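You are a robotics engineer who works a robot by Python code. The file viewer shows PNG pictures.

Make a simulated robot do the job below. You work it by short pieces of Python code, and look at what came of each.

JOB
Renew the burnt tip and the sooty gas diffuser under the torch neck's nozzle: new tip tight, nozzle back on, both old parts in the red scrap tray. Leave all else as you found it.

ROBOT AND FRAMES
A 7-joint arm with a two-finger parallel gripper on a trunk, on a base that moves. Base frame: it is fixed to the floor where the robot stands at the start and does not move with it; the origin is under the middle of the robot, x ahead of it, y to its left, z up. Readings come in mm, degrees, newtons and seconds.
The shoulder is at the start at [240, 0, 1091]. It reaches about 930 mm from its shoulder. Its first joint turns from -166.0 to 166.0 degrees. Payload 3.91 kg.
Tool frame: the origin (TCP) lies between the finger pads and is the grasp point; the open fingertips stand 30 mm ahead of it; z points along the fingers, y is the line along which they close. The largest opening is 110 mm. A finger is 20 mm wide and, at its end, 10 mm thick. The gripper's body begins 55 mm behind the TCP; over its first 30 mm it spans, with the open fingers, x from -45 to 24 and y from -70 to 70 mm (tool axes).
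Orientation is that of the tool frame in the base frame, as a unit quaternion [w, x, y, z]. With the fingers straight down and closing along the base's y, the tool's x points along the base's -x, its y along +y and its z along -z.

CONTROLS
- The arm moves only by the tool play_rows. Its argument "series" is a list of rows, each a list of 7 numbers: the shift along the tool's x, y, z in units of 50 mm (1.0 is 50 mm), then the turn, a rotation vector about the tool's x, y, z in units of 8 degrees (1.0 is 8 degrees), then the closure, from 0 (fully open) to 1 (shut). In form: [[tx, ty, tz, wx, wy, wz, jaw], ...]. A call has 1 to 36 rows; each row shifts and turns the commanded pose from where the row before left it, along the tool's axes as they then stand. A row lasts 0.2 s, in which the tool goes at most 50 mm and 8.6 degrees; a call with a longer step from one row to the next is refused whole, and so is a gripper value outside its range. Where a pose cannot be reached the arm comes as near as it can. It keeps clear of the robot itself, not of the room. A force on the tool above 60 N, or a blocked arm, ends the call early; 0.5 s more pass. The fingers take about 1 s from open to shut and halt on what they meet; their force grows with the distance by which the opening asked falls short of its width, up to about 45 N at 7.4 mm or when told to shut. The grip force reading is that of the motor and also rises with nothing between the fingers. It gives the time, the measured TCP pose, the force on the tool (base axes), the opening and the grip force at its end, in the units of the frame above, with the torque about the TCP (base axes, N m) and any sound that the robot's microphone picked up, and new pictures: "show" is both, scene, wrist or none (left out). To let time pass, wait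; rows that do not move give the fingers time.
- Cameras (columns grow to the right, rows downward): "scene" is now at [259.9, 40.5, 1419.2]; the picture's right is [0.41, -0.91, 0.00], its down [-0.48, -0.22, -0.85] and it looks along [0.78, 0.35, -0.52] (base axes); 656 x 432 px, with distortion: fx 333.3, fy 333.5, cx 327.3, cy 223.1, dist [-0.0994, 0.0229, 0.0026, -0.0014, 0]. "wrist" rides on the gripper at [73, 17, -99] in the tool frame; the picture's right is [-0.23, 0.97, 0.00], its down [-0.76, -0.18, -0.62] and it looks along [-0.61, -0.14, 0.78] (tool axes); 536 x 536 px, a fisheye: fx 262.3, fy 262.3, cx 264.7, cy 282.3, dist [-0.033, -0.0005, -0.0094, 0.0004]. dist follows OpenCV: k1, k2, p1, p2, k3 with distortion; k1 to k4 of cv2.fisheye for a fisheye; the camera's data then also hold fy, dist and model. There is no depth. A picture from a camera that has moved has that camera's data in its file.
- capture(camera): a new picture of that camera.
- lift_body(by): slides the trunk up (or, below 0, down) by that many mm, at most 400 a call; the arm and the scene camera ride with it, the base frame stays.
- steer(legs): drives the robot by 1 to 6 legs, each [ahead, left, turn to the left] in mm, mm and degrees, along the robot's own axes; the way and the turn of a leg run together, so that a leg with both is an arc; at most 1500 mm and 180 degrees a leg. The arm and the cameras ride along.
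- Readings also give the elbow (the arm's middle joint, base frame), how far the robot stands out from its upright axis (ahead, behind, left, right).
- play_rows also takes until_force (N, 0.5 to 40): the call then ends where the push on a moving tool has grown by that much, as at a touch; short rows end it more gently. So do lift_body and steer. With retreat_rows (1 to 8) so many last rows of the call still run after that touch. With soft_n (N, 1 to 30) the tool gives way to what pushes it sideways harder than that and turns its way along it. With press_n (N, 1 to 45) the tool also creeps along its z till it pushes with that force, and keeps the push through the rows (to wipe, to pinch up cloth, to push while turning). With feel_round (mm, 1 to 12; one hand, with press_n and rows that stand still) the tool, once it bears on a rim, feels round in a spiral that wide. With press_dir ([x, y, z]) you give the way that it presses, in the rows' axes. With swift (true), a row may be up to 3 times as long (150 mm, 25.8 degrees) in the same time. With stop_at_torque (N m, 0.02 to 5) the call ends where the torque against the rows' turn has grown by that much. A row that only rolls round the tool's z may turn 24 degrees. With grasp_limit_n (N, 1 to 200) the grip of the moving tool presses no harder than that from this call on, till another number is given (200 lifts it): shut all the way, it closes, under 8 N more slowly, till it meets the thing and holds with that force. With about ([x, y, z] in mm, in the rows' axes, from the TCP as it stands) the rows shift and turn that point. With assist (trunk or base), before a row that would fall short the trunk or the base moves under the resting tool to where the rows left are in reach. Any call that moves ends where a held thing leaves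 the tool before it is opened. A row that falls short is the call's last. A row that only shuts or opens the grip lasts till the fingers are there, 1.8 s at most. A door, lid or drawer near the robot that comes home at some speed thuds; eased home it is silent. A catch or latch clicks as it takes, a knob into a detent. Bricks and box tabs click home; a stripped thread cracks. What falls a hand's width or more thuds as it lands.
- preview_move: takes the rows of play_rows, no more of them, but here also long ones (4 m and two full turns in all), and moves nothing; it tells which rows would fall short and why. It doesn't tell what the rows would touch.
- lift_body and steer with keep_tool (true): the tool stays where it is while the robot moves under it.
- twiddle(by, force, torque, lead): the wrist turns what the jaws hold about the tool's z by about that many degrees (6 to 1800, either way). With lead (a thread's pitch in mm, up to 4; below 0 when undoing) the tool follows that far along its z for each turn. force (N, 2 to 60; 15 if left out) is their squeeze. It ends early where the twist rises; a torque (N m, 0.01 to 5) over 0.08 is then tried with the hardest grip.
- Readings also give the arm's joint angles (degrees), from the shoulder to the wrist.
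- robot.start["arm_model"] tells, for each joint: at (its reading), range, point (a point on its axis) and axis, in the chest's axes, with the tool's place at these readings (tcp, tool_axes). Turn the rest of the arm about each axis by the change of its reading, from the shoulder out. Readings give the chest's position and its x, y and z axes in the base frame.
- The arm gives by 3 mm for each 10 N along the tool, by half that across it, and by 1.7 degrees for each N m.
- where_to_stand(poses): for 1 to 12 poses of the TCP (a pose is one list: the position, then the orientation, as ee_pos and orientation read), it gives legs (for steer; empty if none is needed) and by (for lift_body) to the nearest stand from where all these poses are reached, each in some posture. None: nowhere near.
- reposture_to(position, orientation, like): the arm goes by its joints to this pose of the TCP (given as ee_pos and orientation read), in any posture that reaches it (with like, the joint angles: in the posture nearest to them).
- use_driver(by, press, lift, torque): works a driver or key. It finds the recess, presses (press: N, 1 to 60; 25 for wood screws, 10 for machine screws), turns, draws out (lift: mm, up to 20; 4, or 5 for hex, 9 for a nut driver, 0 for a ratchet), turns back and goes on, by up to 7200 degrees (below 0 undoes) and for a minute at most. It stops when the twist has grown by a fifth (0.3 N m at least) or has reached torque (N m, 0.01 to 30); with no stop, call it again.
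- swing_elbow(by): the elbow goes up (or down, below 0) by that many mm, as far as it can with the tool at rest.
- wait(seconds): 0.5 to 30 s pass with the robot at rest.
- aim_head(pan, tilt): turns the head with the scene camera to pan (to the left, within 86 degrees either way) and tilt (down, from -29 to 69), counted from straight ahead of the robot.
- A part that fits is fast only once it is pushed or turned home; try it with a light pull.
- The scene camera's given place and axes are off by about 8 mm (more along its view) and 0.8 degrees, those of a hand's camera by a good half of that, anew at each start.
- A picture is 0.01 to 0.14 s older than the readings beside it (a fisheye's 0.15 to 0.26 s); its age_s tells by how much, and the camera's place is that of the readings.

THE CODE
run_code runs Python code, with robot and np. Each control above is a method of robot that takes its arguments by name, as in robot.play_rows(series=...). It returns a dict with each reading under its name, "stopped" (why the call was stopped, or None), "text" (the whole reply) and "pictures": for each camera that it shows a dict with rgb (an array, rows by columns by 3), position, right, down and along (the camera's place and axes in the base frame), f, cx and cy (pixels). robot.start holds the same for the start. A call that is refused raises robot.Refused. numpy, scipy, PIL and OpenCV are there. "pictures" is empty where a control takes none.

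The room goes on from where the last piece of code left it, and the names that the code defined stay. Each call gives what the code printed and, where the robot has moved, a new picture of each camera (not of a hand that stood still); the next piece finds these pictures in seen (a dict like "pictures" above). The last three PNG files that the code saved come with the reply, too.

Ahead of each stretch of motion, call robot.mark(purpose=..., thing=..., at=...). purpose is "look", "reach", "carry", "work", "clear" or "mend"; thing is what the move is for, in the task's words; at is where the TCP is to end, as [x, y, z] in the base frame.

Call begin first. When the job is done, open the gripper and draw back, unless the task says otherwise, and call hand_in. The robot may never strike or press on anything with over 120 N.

Request:
begin()

```text
The code runs in /workdir/runs/start0.
clock: 0.0
ee_pos: [446.6, -224.9, 1139.2]
orientation: [0.0, 0.0, 1.0, 0.0]
wrist_force: [0.1, 0.5, -0.6]
torque: [0.0, 0.0, 0.0]
grip_width: 110.3
gripper_force: 0.0
joint angles: [-14.6, 99.6, 50.0, 124.7, 56.6, 115.2, 58.7]
elbow: [587.1, 61.3, 1171.3]
trunk travel left (down, up): [-606.0, 77.0]
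robot x, y, heading: [2.8, -3.2, -0.1]
stands out: [661.0, 340.0, 340.0, 340.0]
chest position: [140.2, -0.2, 1091.0]
chest axes: [[1.0, 0.0, 0.0], [0.0, 1.0, 0.0], [0.0, 0.0, 1.0]]
head pan, tilt: [24.3, 31.7]
at 0 s; pictures: scene, wrist
```

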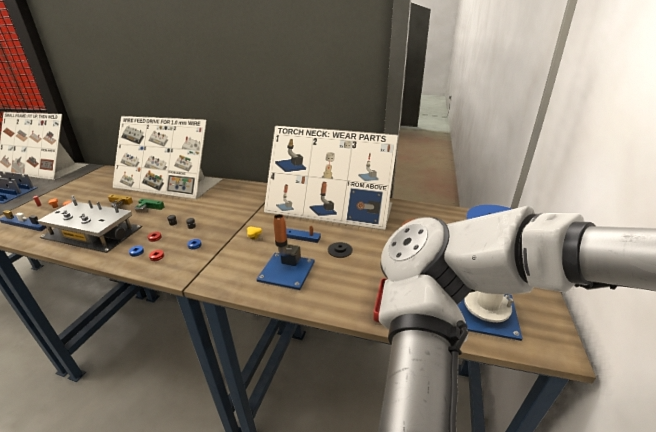

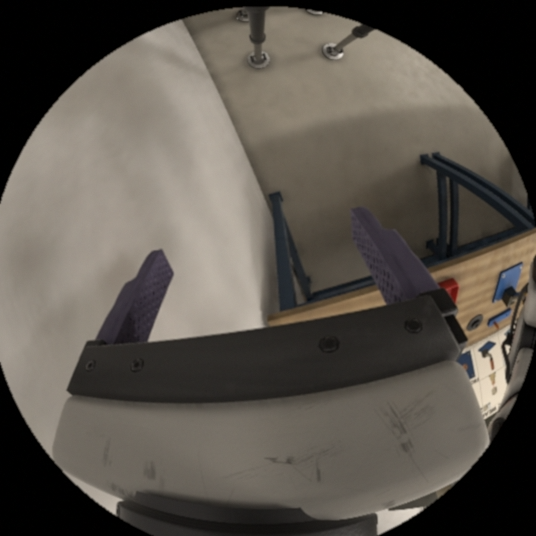

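```python
import cv2, json
from PIL import Image
s=robot.start
print({k:(v if k not in('pictures',) else list(v)) for k,v in s.items()})
p=s['pictures']['scene']
print({k:v for k,v in p.items() if k!='rgb'})
def crop(p,x0,y0,x1,y1,k,name):
    a=p['rgb'] if isinstance(p,dict) else p
    im=Image.fromarray(np.asarray(a)[y0:y1,x0:x1].astype(np.uint8)).resize(((x1-x0)*k,(y1-y0)*k),Image.BICUBIC)
    im.save(name)
crop(p,230,110,410,300,6,'a.png')
```

```text
{'stopped': None, 'text': 'clock: 0.0\nee_pos: [446.6, -224.9, 1139.2]\norientation: [0.0, 0.0, 1.0, 0.0]\nwrist_force: [0.1, 0.5, -0.6]\ntorque: [0.0, 0.0, 0.0]\ngrip_width: 110.3\ngripper_force: 0.0\njoint angles: [-14.6, 99.6, 50.0, 124.7, 56.6, 115.2, 58.7]\nelbow: [587.1, 61.3, 1171.3]\ntrunk travel left (down, up): [-606.0, 77.0]\nrobot x, y, heading: [2.8, -3.2, -0.1]\nstands out: [661.0, 340.0, 340.0, 340.0]\nchest position: [140.2, -0.2, 1091.0]\nchest axes: [[1.0, 0.0, 0.0], [0.0, 1.0, 0.0], [0.0, 0.0, 1.0]]\nhead pan, tilt: [24.3, 31.7]', 'clock': 0.0, 'ee_pos': [446.6, -224.9, 1139.2], 'orientation': [0.0, 0.0, 1.0, 0.0], 'wrist_force': [0.1, 0.5, -0.6], 'torque': [0.0, 0.0, 0.0], 'grip_width': 110.3, 'gripper_force': 0.0, 'joint angles': [-14.6, 99.6, 50.0, 124.7, 56.6, 115.2, 58.7], 'elbow': [587.1, 61.3, 1171.3], 'trunk travel left (down, up)': [-606.0, 77.0], 'robot x, y, heading': [2.8, -3.2, -0.1], 'stands out': [661.0, 340.0, 340.0, 340.0], 'chest position': [140.2, -0.2, 1091.0], 'chest axes': [[1.0, 0.0, 0.0], [0.0, 1.0, 0.0], [0.0, 0.0, 1.0]], 'head pan, tilt': [24.3, 31.7], 'pictures': ['scene', 'wrist'], 'arm_model': {'at': [-14.57, 99.63, 50.03, 124.68, 56.62, 115.16, 58.74], 'range': [[-164.0, 164.0], [-66.0, 124.0], [-147.0, 147.0], [2.0, 147.0], [-164.0, 164.0], [-115.0, 115.0], [-172.0, 172.0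]], 'point': [[100.0, 0.0, 100.0], [100.0, 0.0, 0.0], [203.1, 26.8, 18.1], [446.6, 62.2, 82.6], [422.0, -35.2, 149.2], [306.9, -224.5, 253.4], [306.9, -224.5, 183.4]], 'axis': [[0.0, 0.0, -1.0], [0.2516, -0.9678, 0.0], [0.9542, 0.248, 0.1674], [0.2857, -0.5894, -0.7556], [-0.4699, -0.7734, 0.4256], [0.8546, -0.5192, 0.0001], [-0.0001, -0.0004, -1.0]], 'slides': [False, False, False, False, False, False, False], 'tcp': [306.9, -224.6, 48.4], 'tool_axes': [[-1.0, 0.0003, 0.0001], [0.0003, 1.0, -0.0004], [-0.0001, -0.0004, -1.0]]}}
{'position': array([ 259.9,   40.5, 1419.2]), 'right': array([ 0.4112, -0.9116,  0.    ]), 'down': array([-0.4783, -0.2157, -0.8513]), 'along': array([ 0.776 ,  0.35  , -0.5247]), 'f': 333.3, 'cx': 327.3, 'cy': 223.1, 'fy': 333.5, 'dist': array([-0.0994,  0.0229,  0.0026, -0.0014,  0.    ]), 'model': 'radial', 'age_s': 0.091}
at 0 s; pictures: a.png
```

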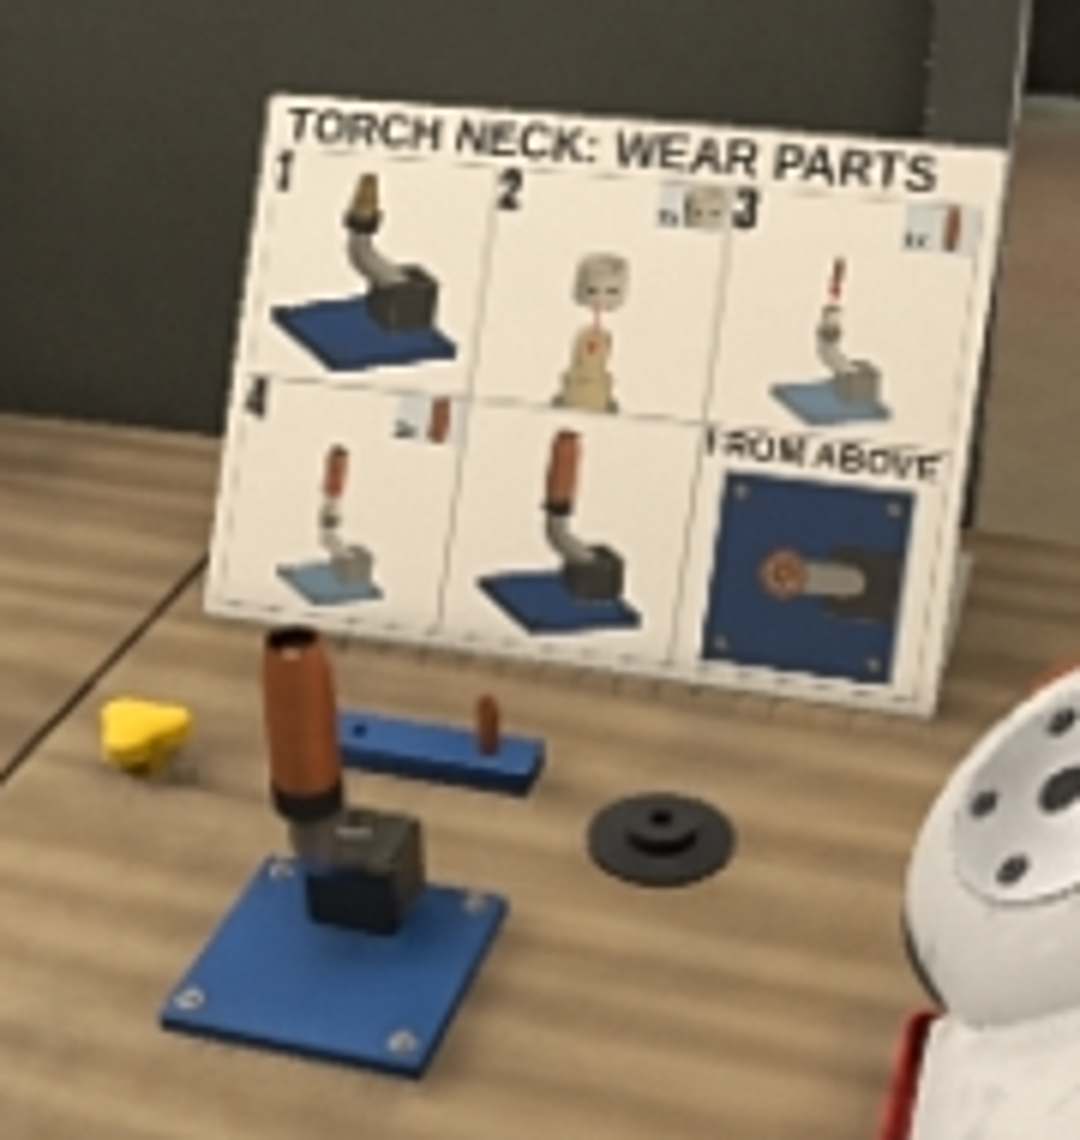

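```python
from scipy.spatial.transform import Rotation as Rot
def ray(p,u,v):
    K=np.array([[p['f'],0,p['cx']],[0,p.get('fy',p['f']),p['cy']],[0,0,1.]])
    pt=np.array([[[u,v]]],float)
    if p['model']=='radial':
        n=cv2.undistortPointsIter(pt,K,np.array(p['dist'],float),None,None,(cv2.TERM_CRITERIA_COUNT|cv2.TERM_CRITERIA_EPS,100,1e-9))[0,0]
    else:
        n=cv2.fisheye.undistortPoints(pt,K,np.array(p['dist'],float)[:4].reshape(4,1))[0,0]
    d=n[0]*np.array(p['right'])+n[1]*np.array(p['down'])+np.array(p['along'])
    return np.array(p['position'],float),d/np.linalg.norm(d)
def proj(p,X):
    X=np.atleast_2d(np.array(X,float))-np.array(p['position'])
    c=np.stack([X@np.array(p['right']),X@np.array(p['down']),X@np.array(p['along'])],1)
    K=np.array([[p['f'],0,p['cx']],[0,p.get('fy',p['f']),p['cy']],[0,0,1.]])
    if p['model']=='radial':
        o=cv2.projectPoints(c,np.zeros(3),np.zeros(3),K,np.array(p['dist'],float))[0]
    else:
        o=cv2.fisheye.projectPoints(c.reshape(-1,1,3),np.zeros(3),np.zeros(3),K,np.array(p['dist'],float)[:4].reshape(4,1))[0]
    return o.reshape(-1,2)
def onz(p,u,v,z):
    o,d=ray(p,u,v); return o+d*(z-o[2])/d[2]
def tri(*obs):
    A=np.zeros((3,3));b=np.zeros(3);R=[]
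    for p,u,v in obs:
        o,d=ray(p,u,v);M=np.eye(3)-np.outer(d,d);A+=M;b+=M@o;R.append((o,M))
    X=np.linalg.solve(A,b)
    return X,[float(np.linalg.norm(M@(X-o))) for o,M in R]
np.set_printoptions(precision=2,suppress=True)
S0=s['pictures']['scene'];W0=s['pictures']['wrist']
print({k:v for k,v in W0.items() if k!='rgb'})
crop(W0,400,210,536,440,5,'a.png')
crop(S0,360,180,620,400,4,'b.png')
print(tri((S0,340,248),(W0,475,322)))
```

```text
{'position': array([ 374.7, -208.3, 1237.6]), 'right': array([0.23, 0.97, 0.  ]), 'down': array([ 0.76, -0.18,  0.62]), 'along': array([ 0.61, -0.14, -0.78]), 'f': 262.3, 'cx': 264.7, 'cy': 282.3, 'fy': 262.3, 'dist': array([-0.03, -0.  , -0.01,  0.  ]), 'model': 'fisheye', 'age_s': 0.221}
(array([996.76, 334.04, 840.48]), [4.287608816803381, 4.287608816803467])
at 0 s; pictures: a.png, b.png
```

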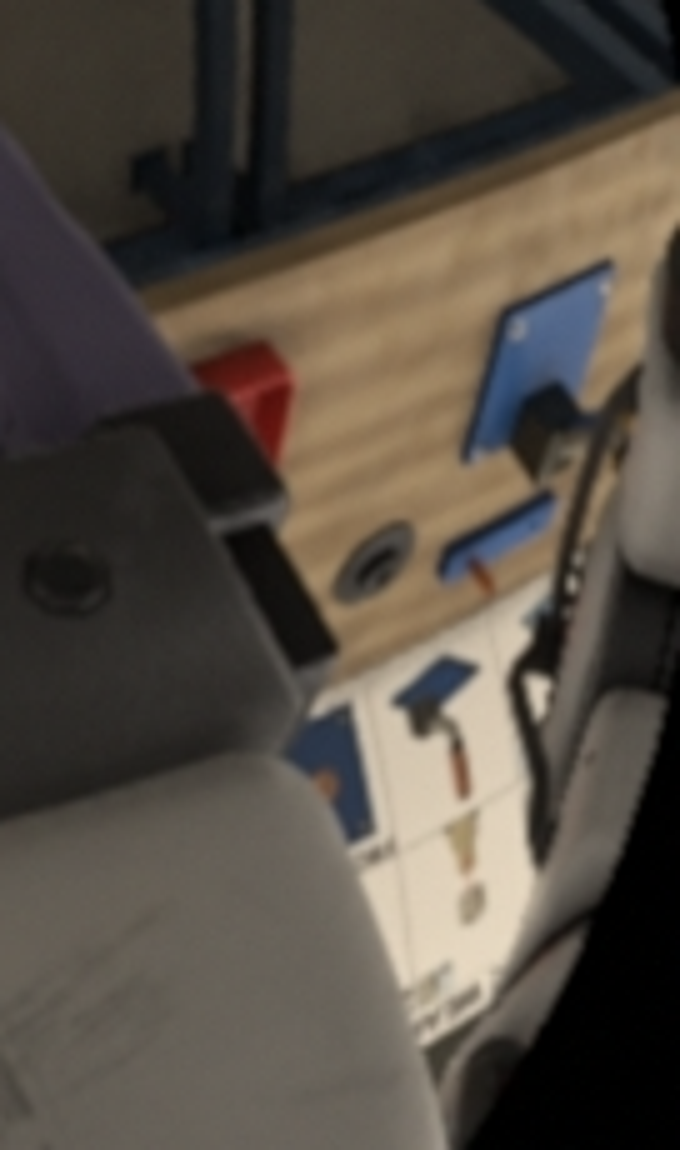

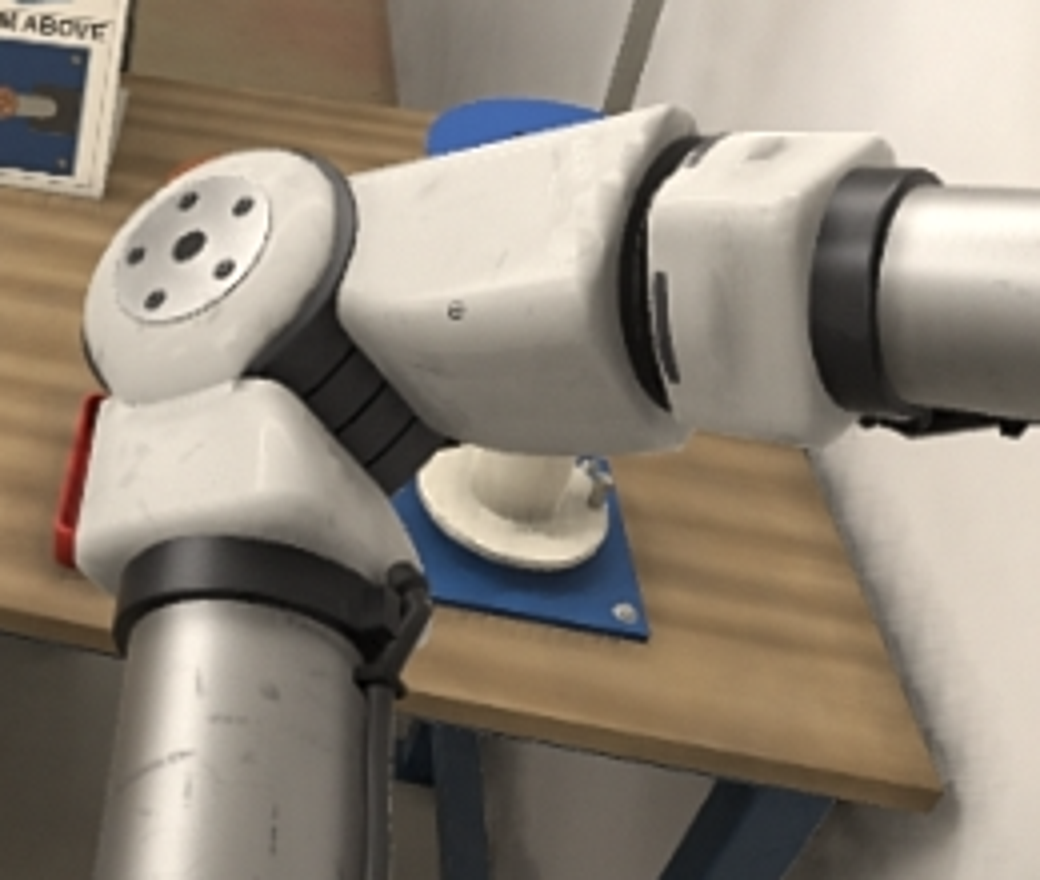

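```python
pairs={'plateFR':((230+420/6,110+1073/6),(400+503/5,210+310/5)),'plateFL':((230+162/6,110+1022/6),(400+612/5,210+262/5)),'plateBR':((230+510/6,110+900/6),(400+470/5,210+460/5)),'tiptop':((230+487/6,110+697/6),(400+491/5,210+592/5))}
for k,(a,b) in pairs.items(): print(k,tri((S0,a[0]-.5,a[1]-.5),(W0,b[0]-.5,b[1]-.5)))
for z in (830,850):
  print('z',z)
  for k,(u,v) in {'edgeL':(185,291),'edgeR':(596,378),'backR':(560,291),'plateFR':(300,289),'plateFL':(257,280),'plateBR':(315,260),'disc':(340,249),'yellow':(254,236),'tray':(376,320),'rackR':(318,242),'plcL':(264,212),'plcR':(386,229)}.items(): print(k,onz(S0,u,v,z))
for k,(u,v) in {'legL':(75,378),'leg':(300,337)}.items(): print(k,onz(S0,u,v,0))
for k,(u,v) in {'wall1':(185,22),'wall2':(235,125),'wall3':(265,195),'leg':(276,196),'leg2':(428,160)}.items(): print(k,onz(W0,u,v,0))
```

```text
plateFR (array([793.3 , 358.51, 844.66]), [3.4755241200291143, 3.475524120028966])
plateFL (array([775.7 , 473.47, 847.06]), [1.4238883684210217, 1.423888368421161])
plateBR (array([901.76, 369.99, 854.74]), [3.4449543378214575, 3.4449543378217533])
tiptop (array([1019.05,  439.25,  880.5 ]), [1.905895140979333, 1.905895140979622])
z 830
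edgeL [678.54 630.58 830.  ]
edgeR [ 815.48 -303.92  830.  ]
backR [1075.31 -266.4   830.  ]
plateFR [810.1  365.21 830.  ]
plateFL [793.05 485.35 830.  ]
plateBR [933.79 382.99 830.  ]
disc [1012.35  338.16  830.  ]
yellow [964.32 614.11 830.  ]
tray [790.06 156.35 830.  ]
rackR [1018.26  414.02  830.  ]
plcL [1107.37  670.9   830.  ]
plcR [1177.13  242.49  830.  ]
z 850
edgeL [664.33 610.55 850.  ]
edgeR [ 796.62 -292.23  850.  ]
backR [1047.63 -255.98  850.  ]
plateFR [791.42 354.19 850.  ]
plateFL [774.95 470.25 850.  ]
plateBR [910.91 371.37 850.  ]
disc [986.81 328.06 850.  ]
yellow [940.41 594.64 850.  ]
tray [772.06 152.41 850.  ]
rackR [992.52 401.34 850.  ]
plcL [1078.6  649.5  850. ]
plcR [1146.    235.63  850.  ]
legL [ 569.88 1512.16    0.  ]
leg [1261.14  649.23   -0.  ]
wall1 [-229.81 -441.94    0.  ]
wall2 [ 420.01 -356.27    0.  ]
wall3 [ 799.84 -305.16    0.  ]
leg [ 817.06 -253.38    0.  ]
leg2 [720.4 605.    0. ]
at 0 s; pictures: none, as the robot has not moved
```

```python
o,d=ray(S0,278,215.7)
for x in (815,830,845): print(o+d*(x-o[0])/d[0])
robot.mark(purpose='reach',thing="torch neck's nozzle",at=[686,122,1139])
r=robot.steer(legs=[[230,268,8]])
print(r['text'])
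```

```text
[ 815.    415.2  1032.38]
[ 830.    425.32 1021.93]
[ 845.    435.45 1011.48]
clock: 2.9
ee_pos: [684.9, 118.0, 1138.0]
orientation: [0.001, -0.074, 0.997, 0.0]
wrist_force: [0.4, 0.1, 0.4]
torque: [0.02, -0.02, 0.03]
grip_width: 110.3
gripper_force: 0.1
joint angles: [-14.6, 99.6, 50.0, 124.7, 56.6, 115.2, 58.7]
elbow: [781.7, 424.2, 1173.4]
trunk travel left (down, up): [-606.0, 77.0]
robot x, y, heading: [211.5, 271.8, 8.4]
stands out: [661.0, 340.0, 340.0, 340.0]
chest position: [348.5, 296.3, 1090.5]
chest axes: [[0.9893, 0.1462, -0.0001], [-0.1462, 0.9893, -0.0001], [0.0001, 0.0001, 1.0]]
head pan, tilt: [24.3, 31.7]
at 3 s; pictures: scene, wrist
```

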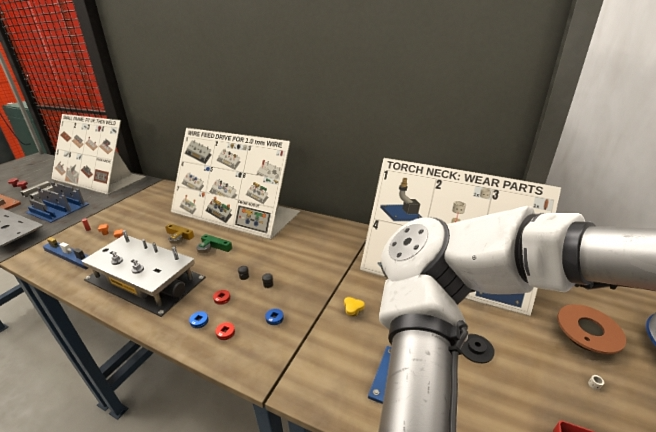

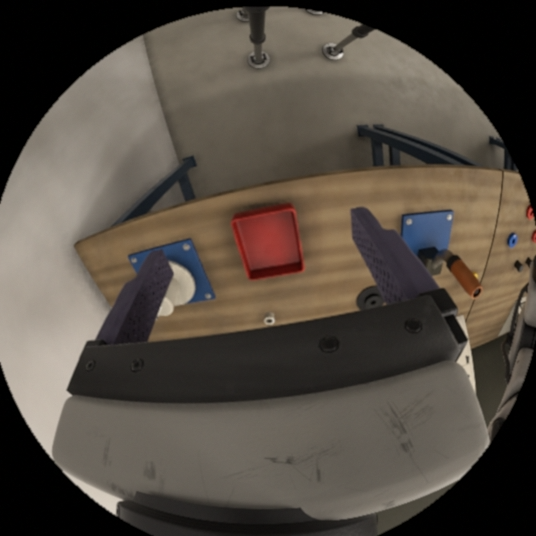

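```python
S1=seen['scene'];W1=seen['wrist']
crop(S1,370,150,570,250,6,'a.png')
crop(S1,570,360,620,405,16,'b.png')
crop(W1,220,190,500,340,5,'c.png')
print(tri((S1,597,381),(W1,269,319)))
print(tri((S0,278,215.7),(W1,477,292)))
print(tri((S1,478,345),(W1,372,299),(S0,339.7,246)))
```

```text
(array([1038.46,   98.1 ,  838.09]), [5.174822746884688, 5.1748227468845895])
(array([ 824.8 ,  421.65, 1024.18]), [1.2433205195976031, 1.2433205195974022])
(array([985.78, 326.12, 857.82]), [5.847690603047428, 9.037616224599075, 4.092257756919735])
at 3 s; pictures: a.png, b.png, c.png
```

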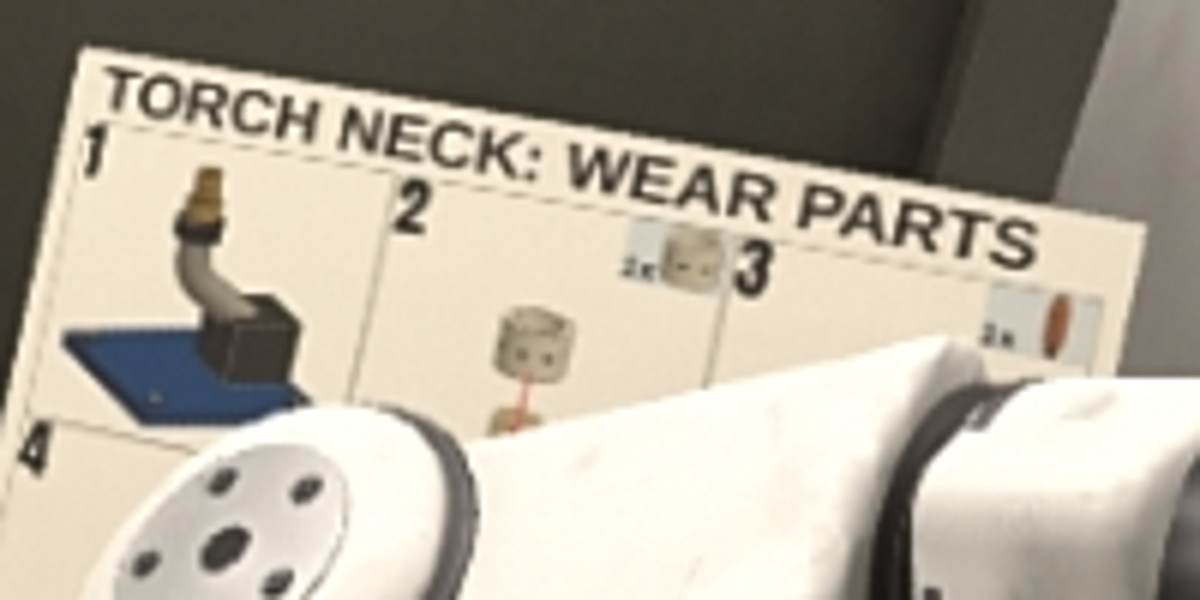

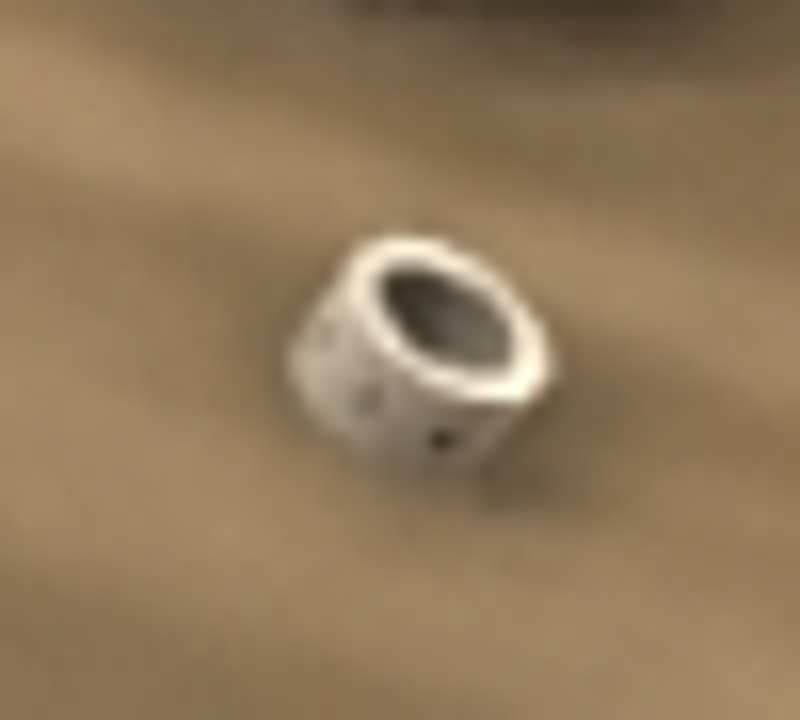

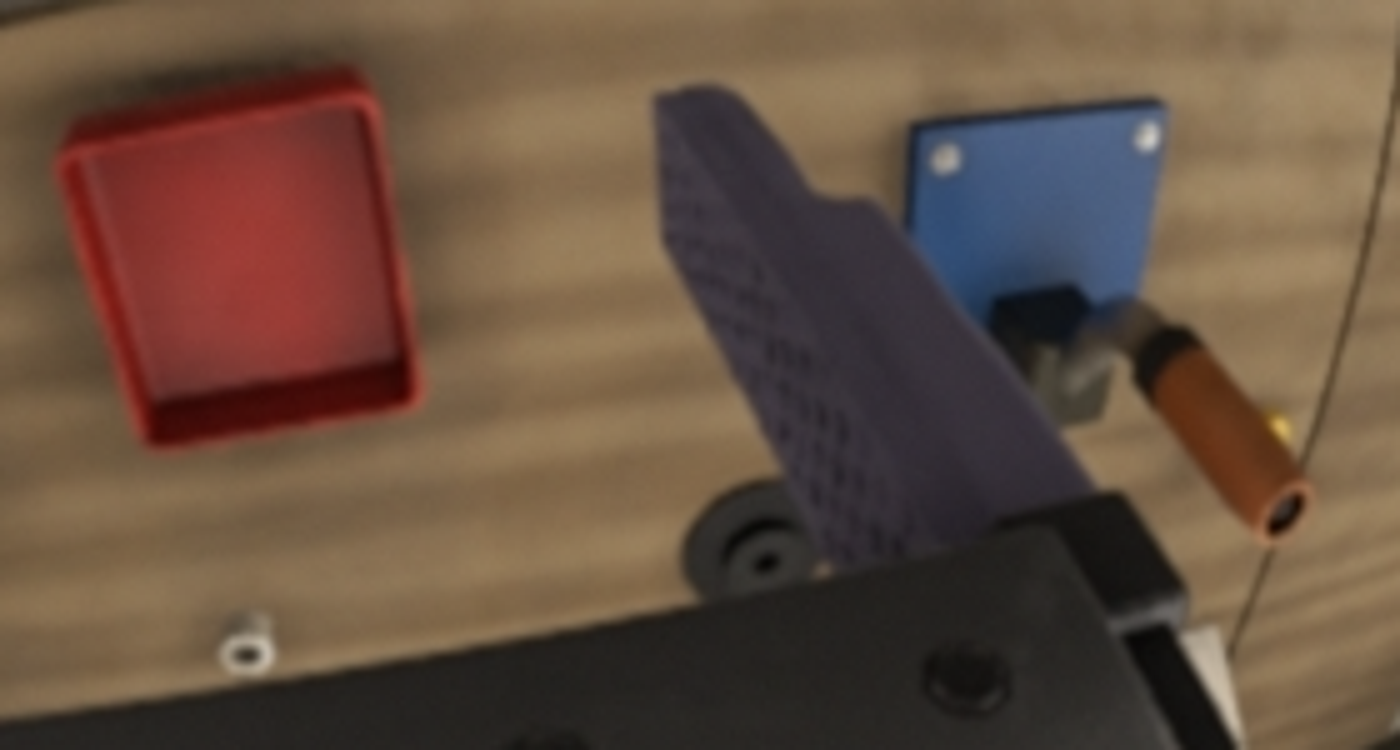

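```python
def Rq(q): return Rot.from_quat([q[1],q[2],q[3],q[0]]).as_matrix()
def Ryaw(y): return Rot.from_euler('z',y,degrees=True).as_matrix()@np.diag([-1.,1,-1])
def quat(R):
    q=Rot.from_matrix(R).as_quat(); return [q[3],q[0],q[1],q[2]]
def yawof(R): return np.degrees(np.arctan2(-R[1,0],-R[0,0]))
def jaw(w): return float(np.clip(1-w/110.,0,1))
def mkrows(p0,R0,pts,R1,j0,j1,vmax=42,wmax=7.5,rad=30,jspan=(0,0.7),rspan=(0,1),nmin=2):
    # smooth path through corner points (rounded), eased at both ends
    P=[np.array(p0,float)]+[np.array(q,float) for q in pts]
    D=[P[0]]
    for i in range(1,len(P)-1):
        a,b,c=P[i-1],P[i],P[i+1]
        la,lc=np.linalg.norm(a-b),np.linalg.norm(c-b)
        rr=rad[i-1] if hasattr(rad,'__len__') else rad
        ra=min(rr,la*(1 if i==1 else .5));rc=min(rr,lc*(1 if i==len(P)-2 else .5))
        A=b+(a-b)/la*ra;C=b+(c-b)/lc*rc
        for t in np.linspace(0,1,20): D.append((1-t)**2*A+2*t*(1-t)*b+t*t*C)
    D.append(P[-1]);D=np.array(D)
    sl=np.r_[0,np.cumsum(np.linalg.norm(np.diff(D,axis=0),axis=1))];L=sl[-1]
    rv=Rot.from_matrix(R0.T@R1).as_rotvec()
    for n in range(nmin,200):
        k=np.arange(n)+.5
        v=np.minimum(1,np.minimum(k/2.,(n-k)/3.));u=np.r_[0,np.cumsum(v)]/v.sum()
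        X=np.stack([np.interp(u*L,sl,D[:,i]) for i in range(3)],1)
        ur=np.clip((u-rspan[0])/(rspan[1]-rspan[0]),0,1)
        if np.diff(u).max()*L<=vmax and np.diff(ur).max()*np.degrees(np.linalg.norm(rv))<=wmax: break
    rows=[]
    for i in range(n):
        Ri=R0@Rot.from_rotvec(rv*ur[i]).as_matrix()
        t=Ri.T@(X[i+1]-X[i])/50
        w=np.degrees(rv*(ur[i+1]-ur[i]))/8
        j=j1 if u[i+1]>jspan[0] else j0
        rows.append([*map(float,t),*map(float,w),float(j)])
    return rows
LOG=[('start',s,W0,S0),('stand',r,W1,S1)]
last=r
def brief(r):
    R=Rq(r['orientation'])
    print('t',r['clock'],'pos',r['ee_pos'],'yaw %.2f'%yawof(R),'z',np.round(np.degrees(R[:2,2]),2),'F',r['wrist_force'],'T',r['torque'],'w',r['grip_width'],'gf',r['gripper_force'],'stop',r['stopped'],'\n  q',r['joint angles'])
def cur(): return np.array(last['ee_pos'],float),Rq(last['orientation'])
def play(rows,**k):
    global last
    last=robot.play_rows(series=rows,**k); brief(last); return last
rows=mkrows(*cur(),[[800,385,1130],[824,421,1088]],Ryaw(53),0,jaw(56),rad=60,jspan=(0.3,1))
print(len(rows));print(robot.preview_move(series=rows)['text'])
robot.mark(purpose='look',thing='torch neck and its spare parts',at=list(map(float,last['ee_pos'])))
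h=robot.aim_head(pan=-10,tilt=48)
S1b=h['pictures']['scene']
Image.fromarray(S1b['rgb']).save('a.png')
```

```text
11
every row is in reach
at 4 s; pictures: scene, wrist, a.png
```

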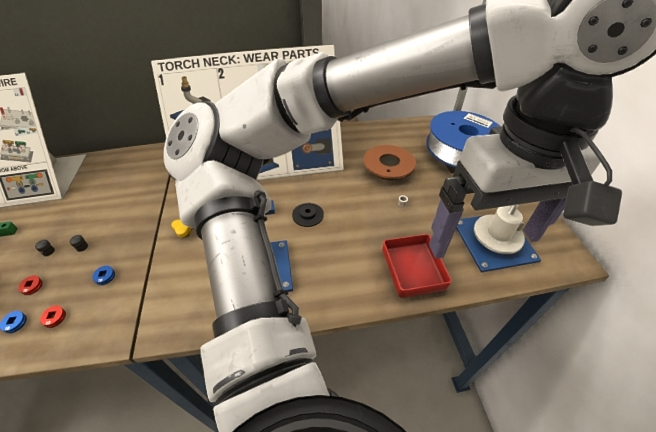

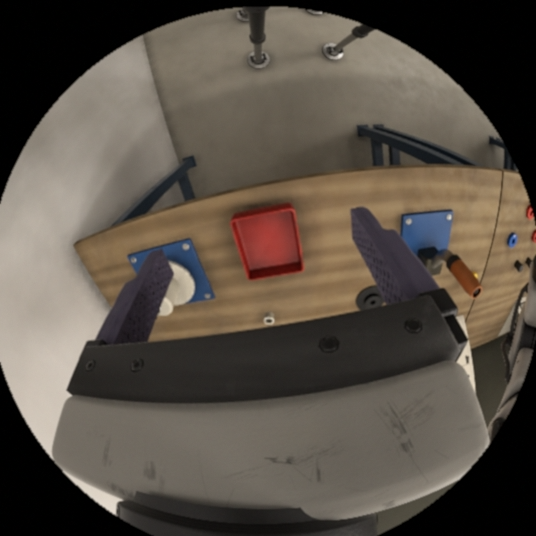

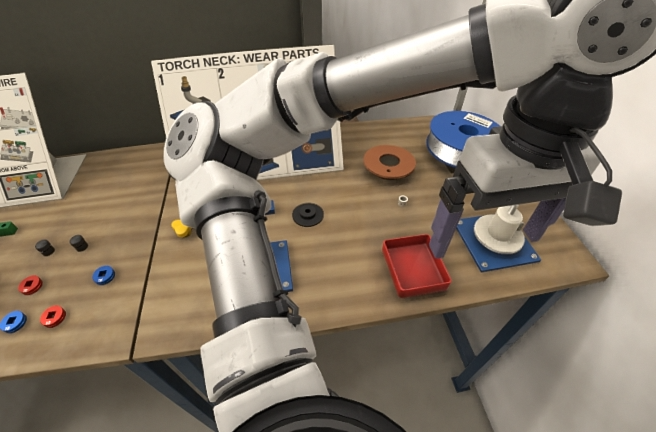

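```python
robot.mark(purpose='reach',thing="torch neck's nozzle",at=[824,421,1088])
play(rows)
def snap(name,n=4):
    ws=[robot.capture(camera='wrist') for i in range(n+1)][1:]
    ss=[robot.capture(camera='scene') for i in range(2)]
    W=dict(ws[-1]['pictures']['wrist']);S=dict(ss[-1]['pictures']['scene'])
    W['rgb']=np.mean([w['pictures']['wrist']['rgb'].astype(float) for w in ws],0)
    S['rgb']=np.mean([w['pictures']['scene']['rgb'].astype(float) for w in ss],0)
    LOG.append((name,last,W,S)); return W,S
c=robot.capture(camera='wrist');print(c.keys(),c['text'])
W2,S2=snap('hover')
print({k:list(v) if isinstance(v,np.ndarray) else v for k,v in W2.items() if k!='rgb'})
crop(W2,170,130,370,350,5,'a.png')
crop(S2,140,40,360,310,4,'b.png')
```

```text
t 7.0 pos [824.4, 423.3, 1087.4] yaw 53.08 z [-0.26 -0.26] F [0.9, -0.3, 1.1] T [0.0, -0.01, 0.0] w 55.7 gf 0.0 stop None 
  q [-70.2, 107.0, 68.3, 115.6, 64.5, 101.2, 84.0]
dict_keys(['stopped', 'text', 'taken', 'pictures']) taken
{'position': [np.float64(767.6), np.float64(374.1), np.float64(1187.5)], 'right': [np.float64(-0.6432), np.float64(0.7657), np.float64(0.0001)], 'down': [np.float64(0.6014), np.float64(0.5051), np.float64(0.6191)], 'along': [np.float64(0.474), np.float64(0.3981), np.float64(-0.7854)], 'f': 262.3, 'cx': 264.7, 'cy': 282.3, 'fy': 262.3, 'dist': [np.float64(-0.033), np.float64(-0.0005), np.float64(-0.0094), np.float64(0.0004)], 'model': 'fisheye', 'age_s': 0.206}
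at 7 s; pictures: scene, wrist, a.png, b.png
```

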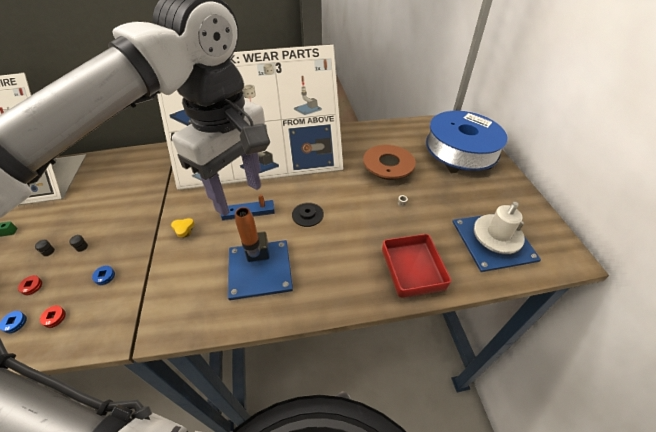

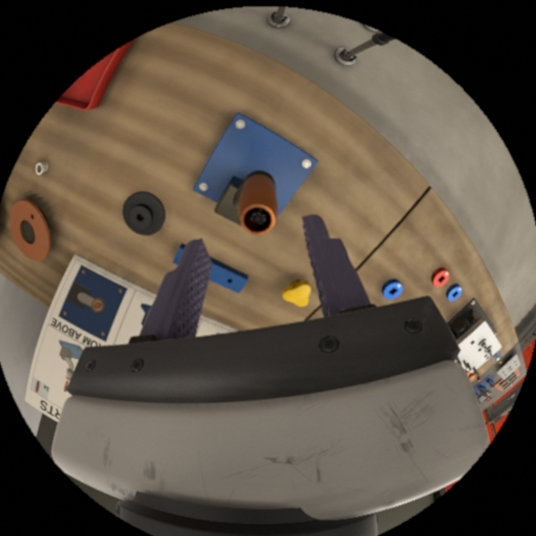

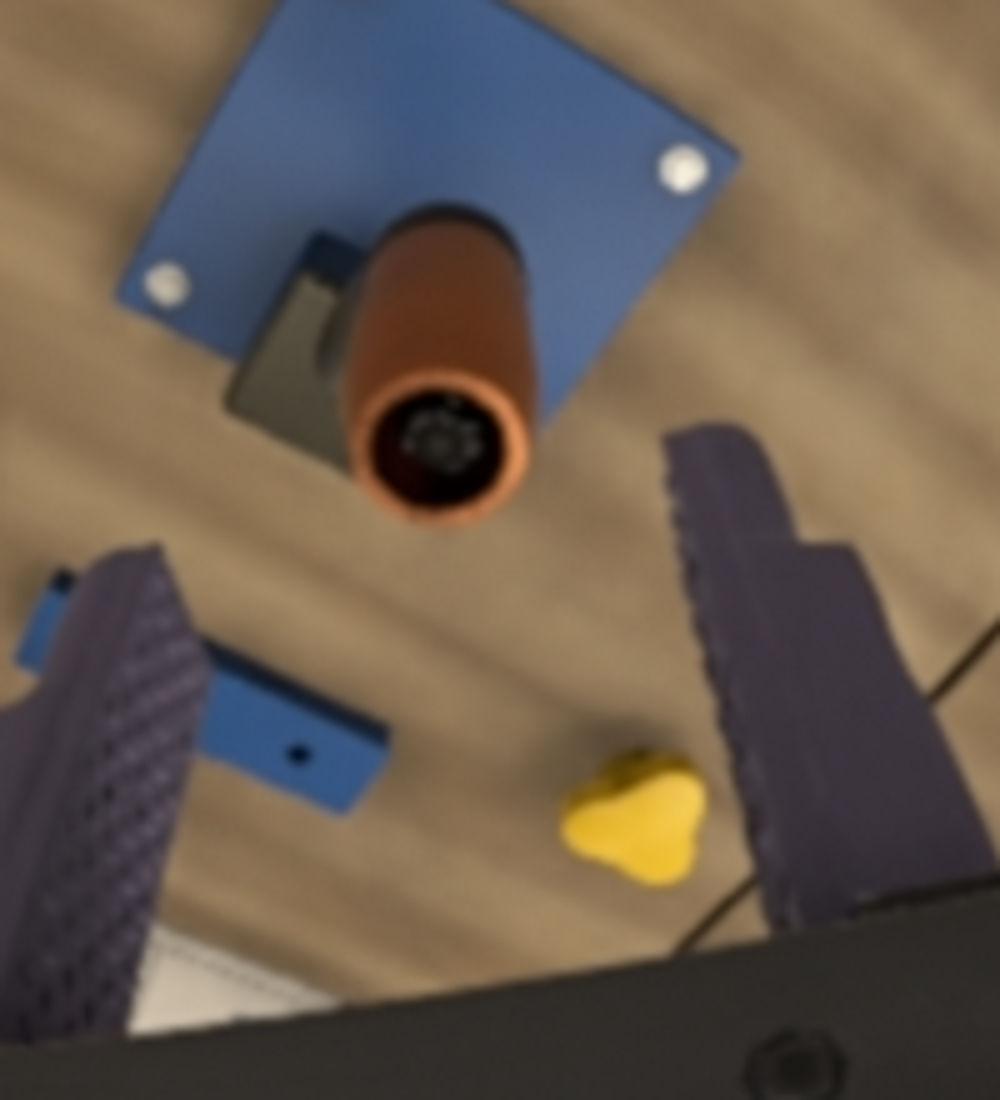

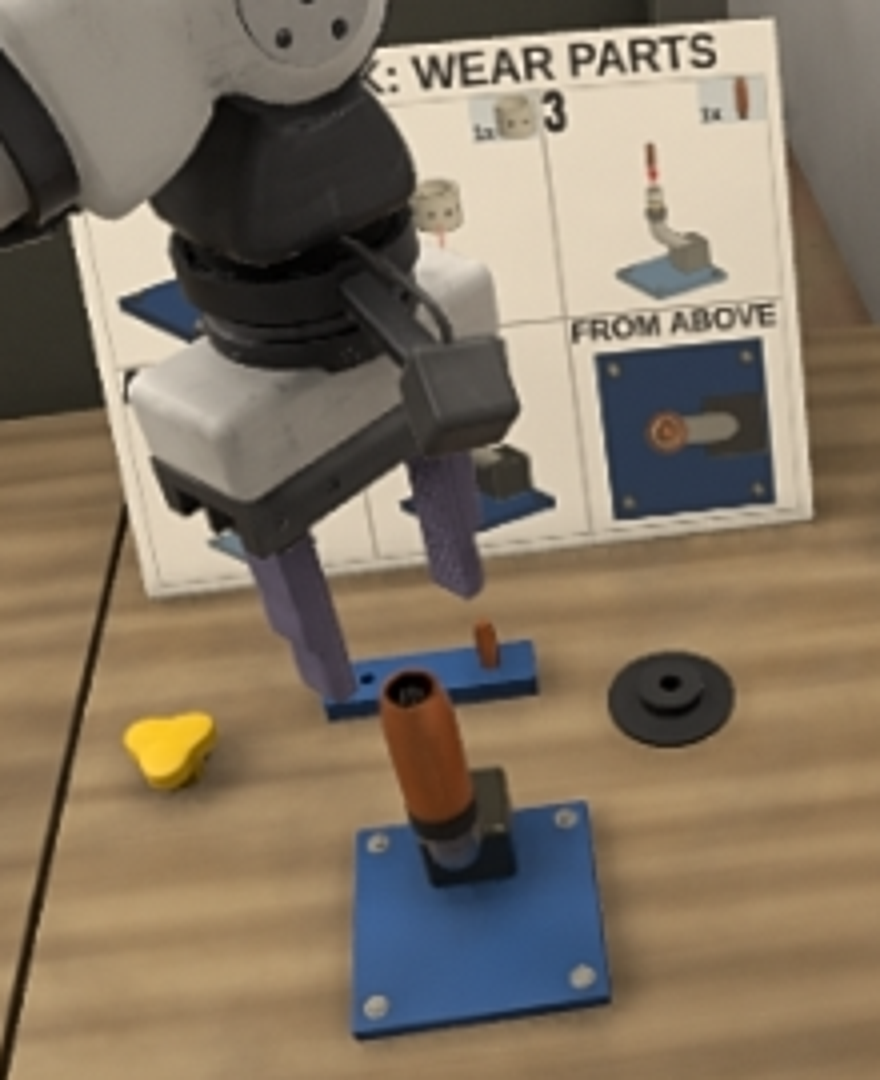

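```python
from PIL import ImageDraw
def tiles(items,name,half=12,k=12,cols=4,gain=1.0,gamma=1.0):
    T=[]
    for lab,p,u,v in items:
        n=2*half*k
        g=(np.arange(n)-n/2+.5)/k
        mx,my=np.meshgrid(u+g,v+g)
        a=cv2.remap(np.asarray(p['rgb'],np.float32),mx.astype(np.float32),my.astype(np.float32),cv2.INTER_CUBIC)
        a=255*np.clip(a*gain/255,0,1)**gamma
        im=Image.fromarray(a.astype(np.uint8));d=ImageDraw.Draw(im);c=n/2
        d.line([c-6,c,c+6,c],fill=(0,255,0));d.line([c,c-6,c,c+6],fill=(0,255,0))
        d.text((3,3),'%s %.1f,%.1f'%(lab,u,v),fill=(0,255,255));d.rectangle([0,0,n-1,n-1],outline=(255,255,255))
        T.append(im)
    rws=(len(T)+cols-1)//cols
    out=Image.new('RGB',(cols*n,rws*n))
    for i,t in enumerate(T): out.paste(t,((i%cols)*n,(i//cols)*n))
    out.save(name)
def blob(p,u,v,rad,fn,fr=0.5):
    a=fn(np.asarray(p['rgb'],float));yy,xx=np.mgrid[:a.shape[0],:a.shape[1]]
    for it in range(4):
        m=(xx-u)**2+(yy-v)**2<=rad**2
        lo,hi=np.percentile(a[m],15),a[m].max()
        w=np.clip((a-lo)/(hi-lo)-.25,0,fr)*m
        u,v=(w*xx).sum()/w.sum(),(w*yy).sum()/w.sum()
    return u,v
red=lambda a:a[...,0];dark=lambda a:-a.sum(2)
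OB=[]
def add(n,cam,u,v,rad=None,fn=red):
    p=CAM[cam]
    if rad: u,v=blob(p,u,v,rad,fn)
    OB[:]=[o for o in OB if o[:2]!=(n,cam)]
    OB.append((n,cam,u,v))
CAM=dict(W0=W0,S0=S0,W1=W1,S1=S1,W2=W2,S2=S2,S1b=S1b)
add('FR','W2',240,124,6.5);add('FL','W2',306,163,6.5);add('BR','W2',203,186.5,6)
add('FR','W1',408.7,221.3,4);add('FL','W1',449,216.7,3.5)
add('FR','S2',285,283.5,4.5);add('FL','S2',233.6,291.3,4.5);add('BR','S2',281,244,3.5);add('BL','S2',234,250.4,3.5)
add('disc','W2',141,216,4,dark);add('disc','W1',372.7,302,3,dark);add('disc','S2',306.7,210.3,3,dark);add('disc','S1',479,343,3,dark)
add('noz','W2',257.6,219);add('noz','W1',476.5,291.5);add('noz','S2',241.5,211.8)
add('dif','W2',38.5,168);add('dif','W1',269,320.2);add('dif','S2',403.6,198.6);add('dif','S1',597.5,379.4)
add('hole','W2',229.3,280.2,4,dark);add('hole','S2',231.3,209.3,2.5,dark)
tiles([(n+c,CAM[c],u,v) for n,c,u,v in OB],'a.png',half=12,k=8,cols=6)
tiles([('W1 -y +x',W1,162,249),('W1 -y -x',W1,174,273),('W1 +y +x',W1,350.5,209),('W1 +y -x',W1,352,238),('W2 -y +x',W2,201.5,238),('W2 -y -x',W2,212,261),('W2 +y +x',W2,302,217),('W2 +y -x',W2,305,241)],'b.png',half=16,k=9,gamma=.7)
```

```text
at 7 s; pictures: a.png, b.png
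```

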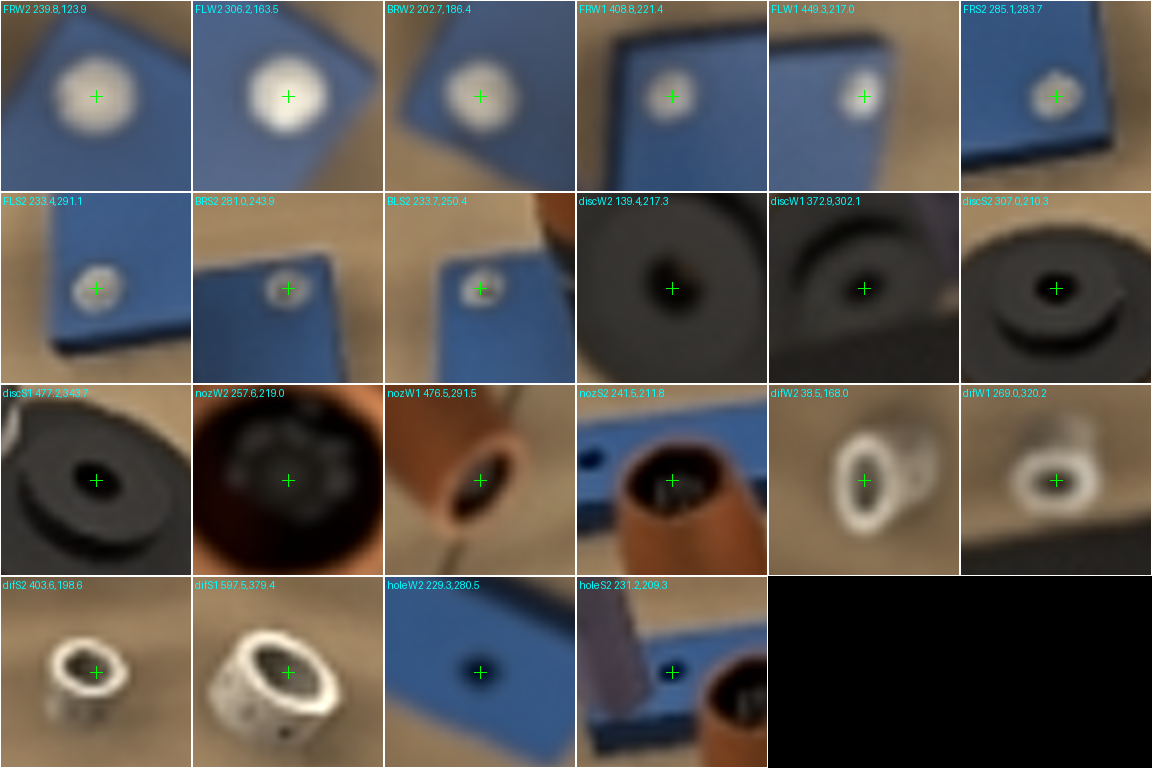

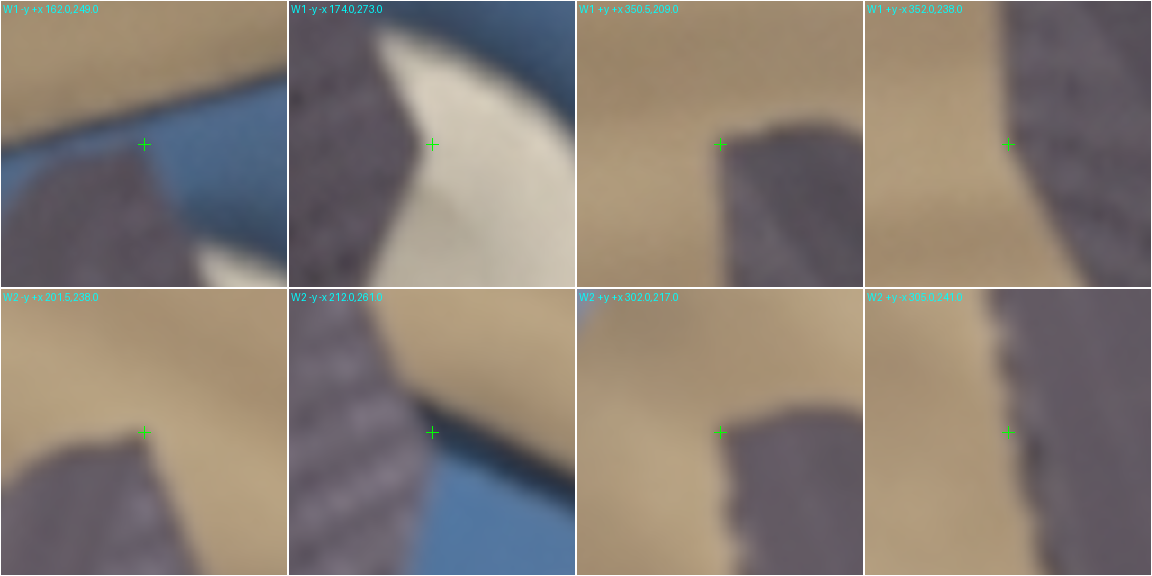

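```python
from scipy.optimize import least_squares
add('dif','S2',402.6,197.9);add('dif','S1',597.3,379.4);add('dif','W2',38.5,168.3);add('noz','W1',476.5,292.0);add('noz','S2',241.7,211.7);add('noz','W2',257.5,218.9)
def camR(p):
    M=np.stack([p['right'],p['down'],p['along']],1).astype(float);U,_,V=np.linalg.svd(M);return U@V
for nm,rr,W,S in LOG:
    R=Rq(rr['orientation']);print(nm,R.T@(W['position']-np.array(rr['ee_pos'])),np.round(R.T@camR(W),4).tolist())
R=Rq(s['orientation']);TC_R=R.T@camR(W0);TC_p=R.T@(W0['position']-np.array(s['ee_pos']))
```

```text
start [ 71.9  16.6 -98.4] [[-0.226, -0.7618, -0.6071], [0.9741, -0.1769, -0.1407], [-0.0002, -0.6232, 0.7821]]
stand [  73.39   17.04 -100.05] [[-0.2289, -0.7628, -0.6048], [0.9734, -0.1795, -0.1421], [-0.0002, -0.6213, 0.7836]]
hover [ 74.08  15.94 -99.62] [[-0.2258, -0.7612, -0.608], [0.9742, -0.1768, -0.1404], [-0.0006, -0.624, 0.7815]]
at 7 s; pictures: none, as the robot has not moved
```

```python
for i in range(3):
    c=robot.capture(camera='wrist')['pictures']['wrist'];print(c['position'],list(map(float,c['along'])))
print(seen['wrist']['position'],W2['position'],h['ee_pos'],r['ee_pos'],S1b['position'],S2['position'],S1['position'])
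print(last['text'])
AM=s['arm_model']
def fk(q):
    T=np.eye(4)
    for a,p0,q0,qi in zip(AM['axis'],AM['point'],AM['at'],q):
        a=np.array(a)/np.linalg.norm(a);R=Rot.from_rotvec(a*np.radians(qi-q0)).as_matrix()
        M=np.eye(4);M[:3,:3]=R;M[:3,3]=np.array(p0)-R@np.array(p0);T=T@M
    return T[:3,:3]@np.array(AM['tcp'])+T[:3,3],T[:3,:3]@np.array(AM['tool_axes']).T
for nm,rr,W,S in LOG:
    C=np.array(rr['chest axes']).T;p_,R_=fk(rr['joint angles']);p_=C@p_+rr['chest position'];R_=C@R_
    print(nm,p_,rr['ee_pos'],R_.T@(W['position']-p_),np.round(R_.T@camR(W),4).tolist())
```

```text
[ 767.6  374.1 1187.5] [0.474, 0.3981, -0.7854]
[ 767.6  374.1 1187.5] [0.474, 0.3981, -0.7854]
[ 767.6  374.1 1187.5] [0.474, 0.3981, -0.7854]
[ 767.6  374.1 1187.5] [ 767.6  374.1 1187.5] [685.0, 118.2, 1138.0] [684.9, 118.0, 1138.0] [ 463.9  297.9 1392.8] [ 463.9  298.  1392.7] [ 461.1  353.5 1419.1]
clock: 7.0
ee_pos: [824.4, 423.3, 1087.4]
orientation: [-0.003, -0.447, 0.895, -0.001]
wrist_force: [0.9, -0.3, 1.1]
torque: [0.0, -0.01, 0.0]
grip_width: 55.7
gripper_force: 0.0
joint angles: [-70.2, 107.0, 68.3, 115.6, 64.5, 101.2, 84.0]
elbow: [545.1, 638.4, 1210.4]
joints allow a turn about the tool's z of: [90.0, -60.0]
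trunk travel left (down, up): [-606.0, 77.0]
robot x, y, heading: [211.7, 272.1, 8.4]
stands out: [687.0, 340.0, 381.0, 340.0]
chest position: [348.6, 296.6, 1090.4]
chest axes: [[0.9893, 0.1462, 0.0], [-0.1462, 0.9893, -0.0001], [0.0, 0.0001, 1.0]]
head pan, tilt: [-10.1, 47.9]
start [ 447.17 -224.48 1139.41] [446.6, -224.9, 1139.2] [ 72.48  16.2  -98.18] [[-0.2264, -0.7616, -0.6072], [0.974, -0.1773, -0.1409], [-0.0004, -0.6233, 0.782]]
stand [ 684.98  119.3  1138.9 ] [684.9, 118.0, 1138.0] [ 73.9   15.67 -98.98] [[-0.2279, -0.7616, -0.6068], [0.9737, -0.1788, -0.1414], [-0.0008, -0.623, 0.7822]]
hover [ 824.74  423.32 1087.16] [824.4, 423.3, 1087.4] [ 74.29  16.49 -99.83] [[-0.2275, -0.7608, -0.6078], [0.9738, -0.1772, -0.1427], [0.0009, -0.6244, 0.7811]]
at 7 s; pictures: none, as the robot has not moved
```

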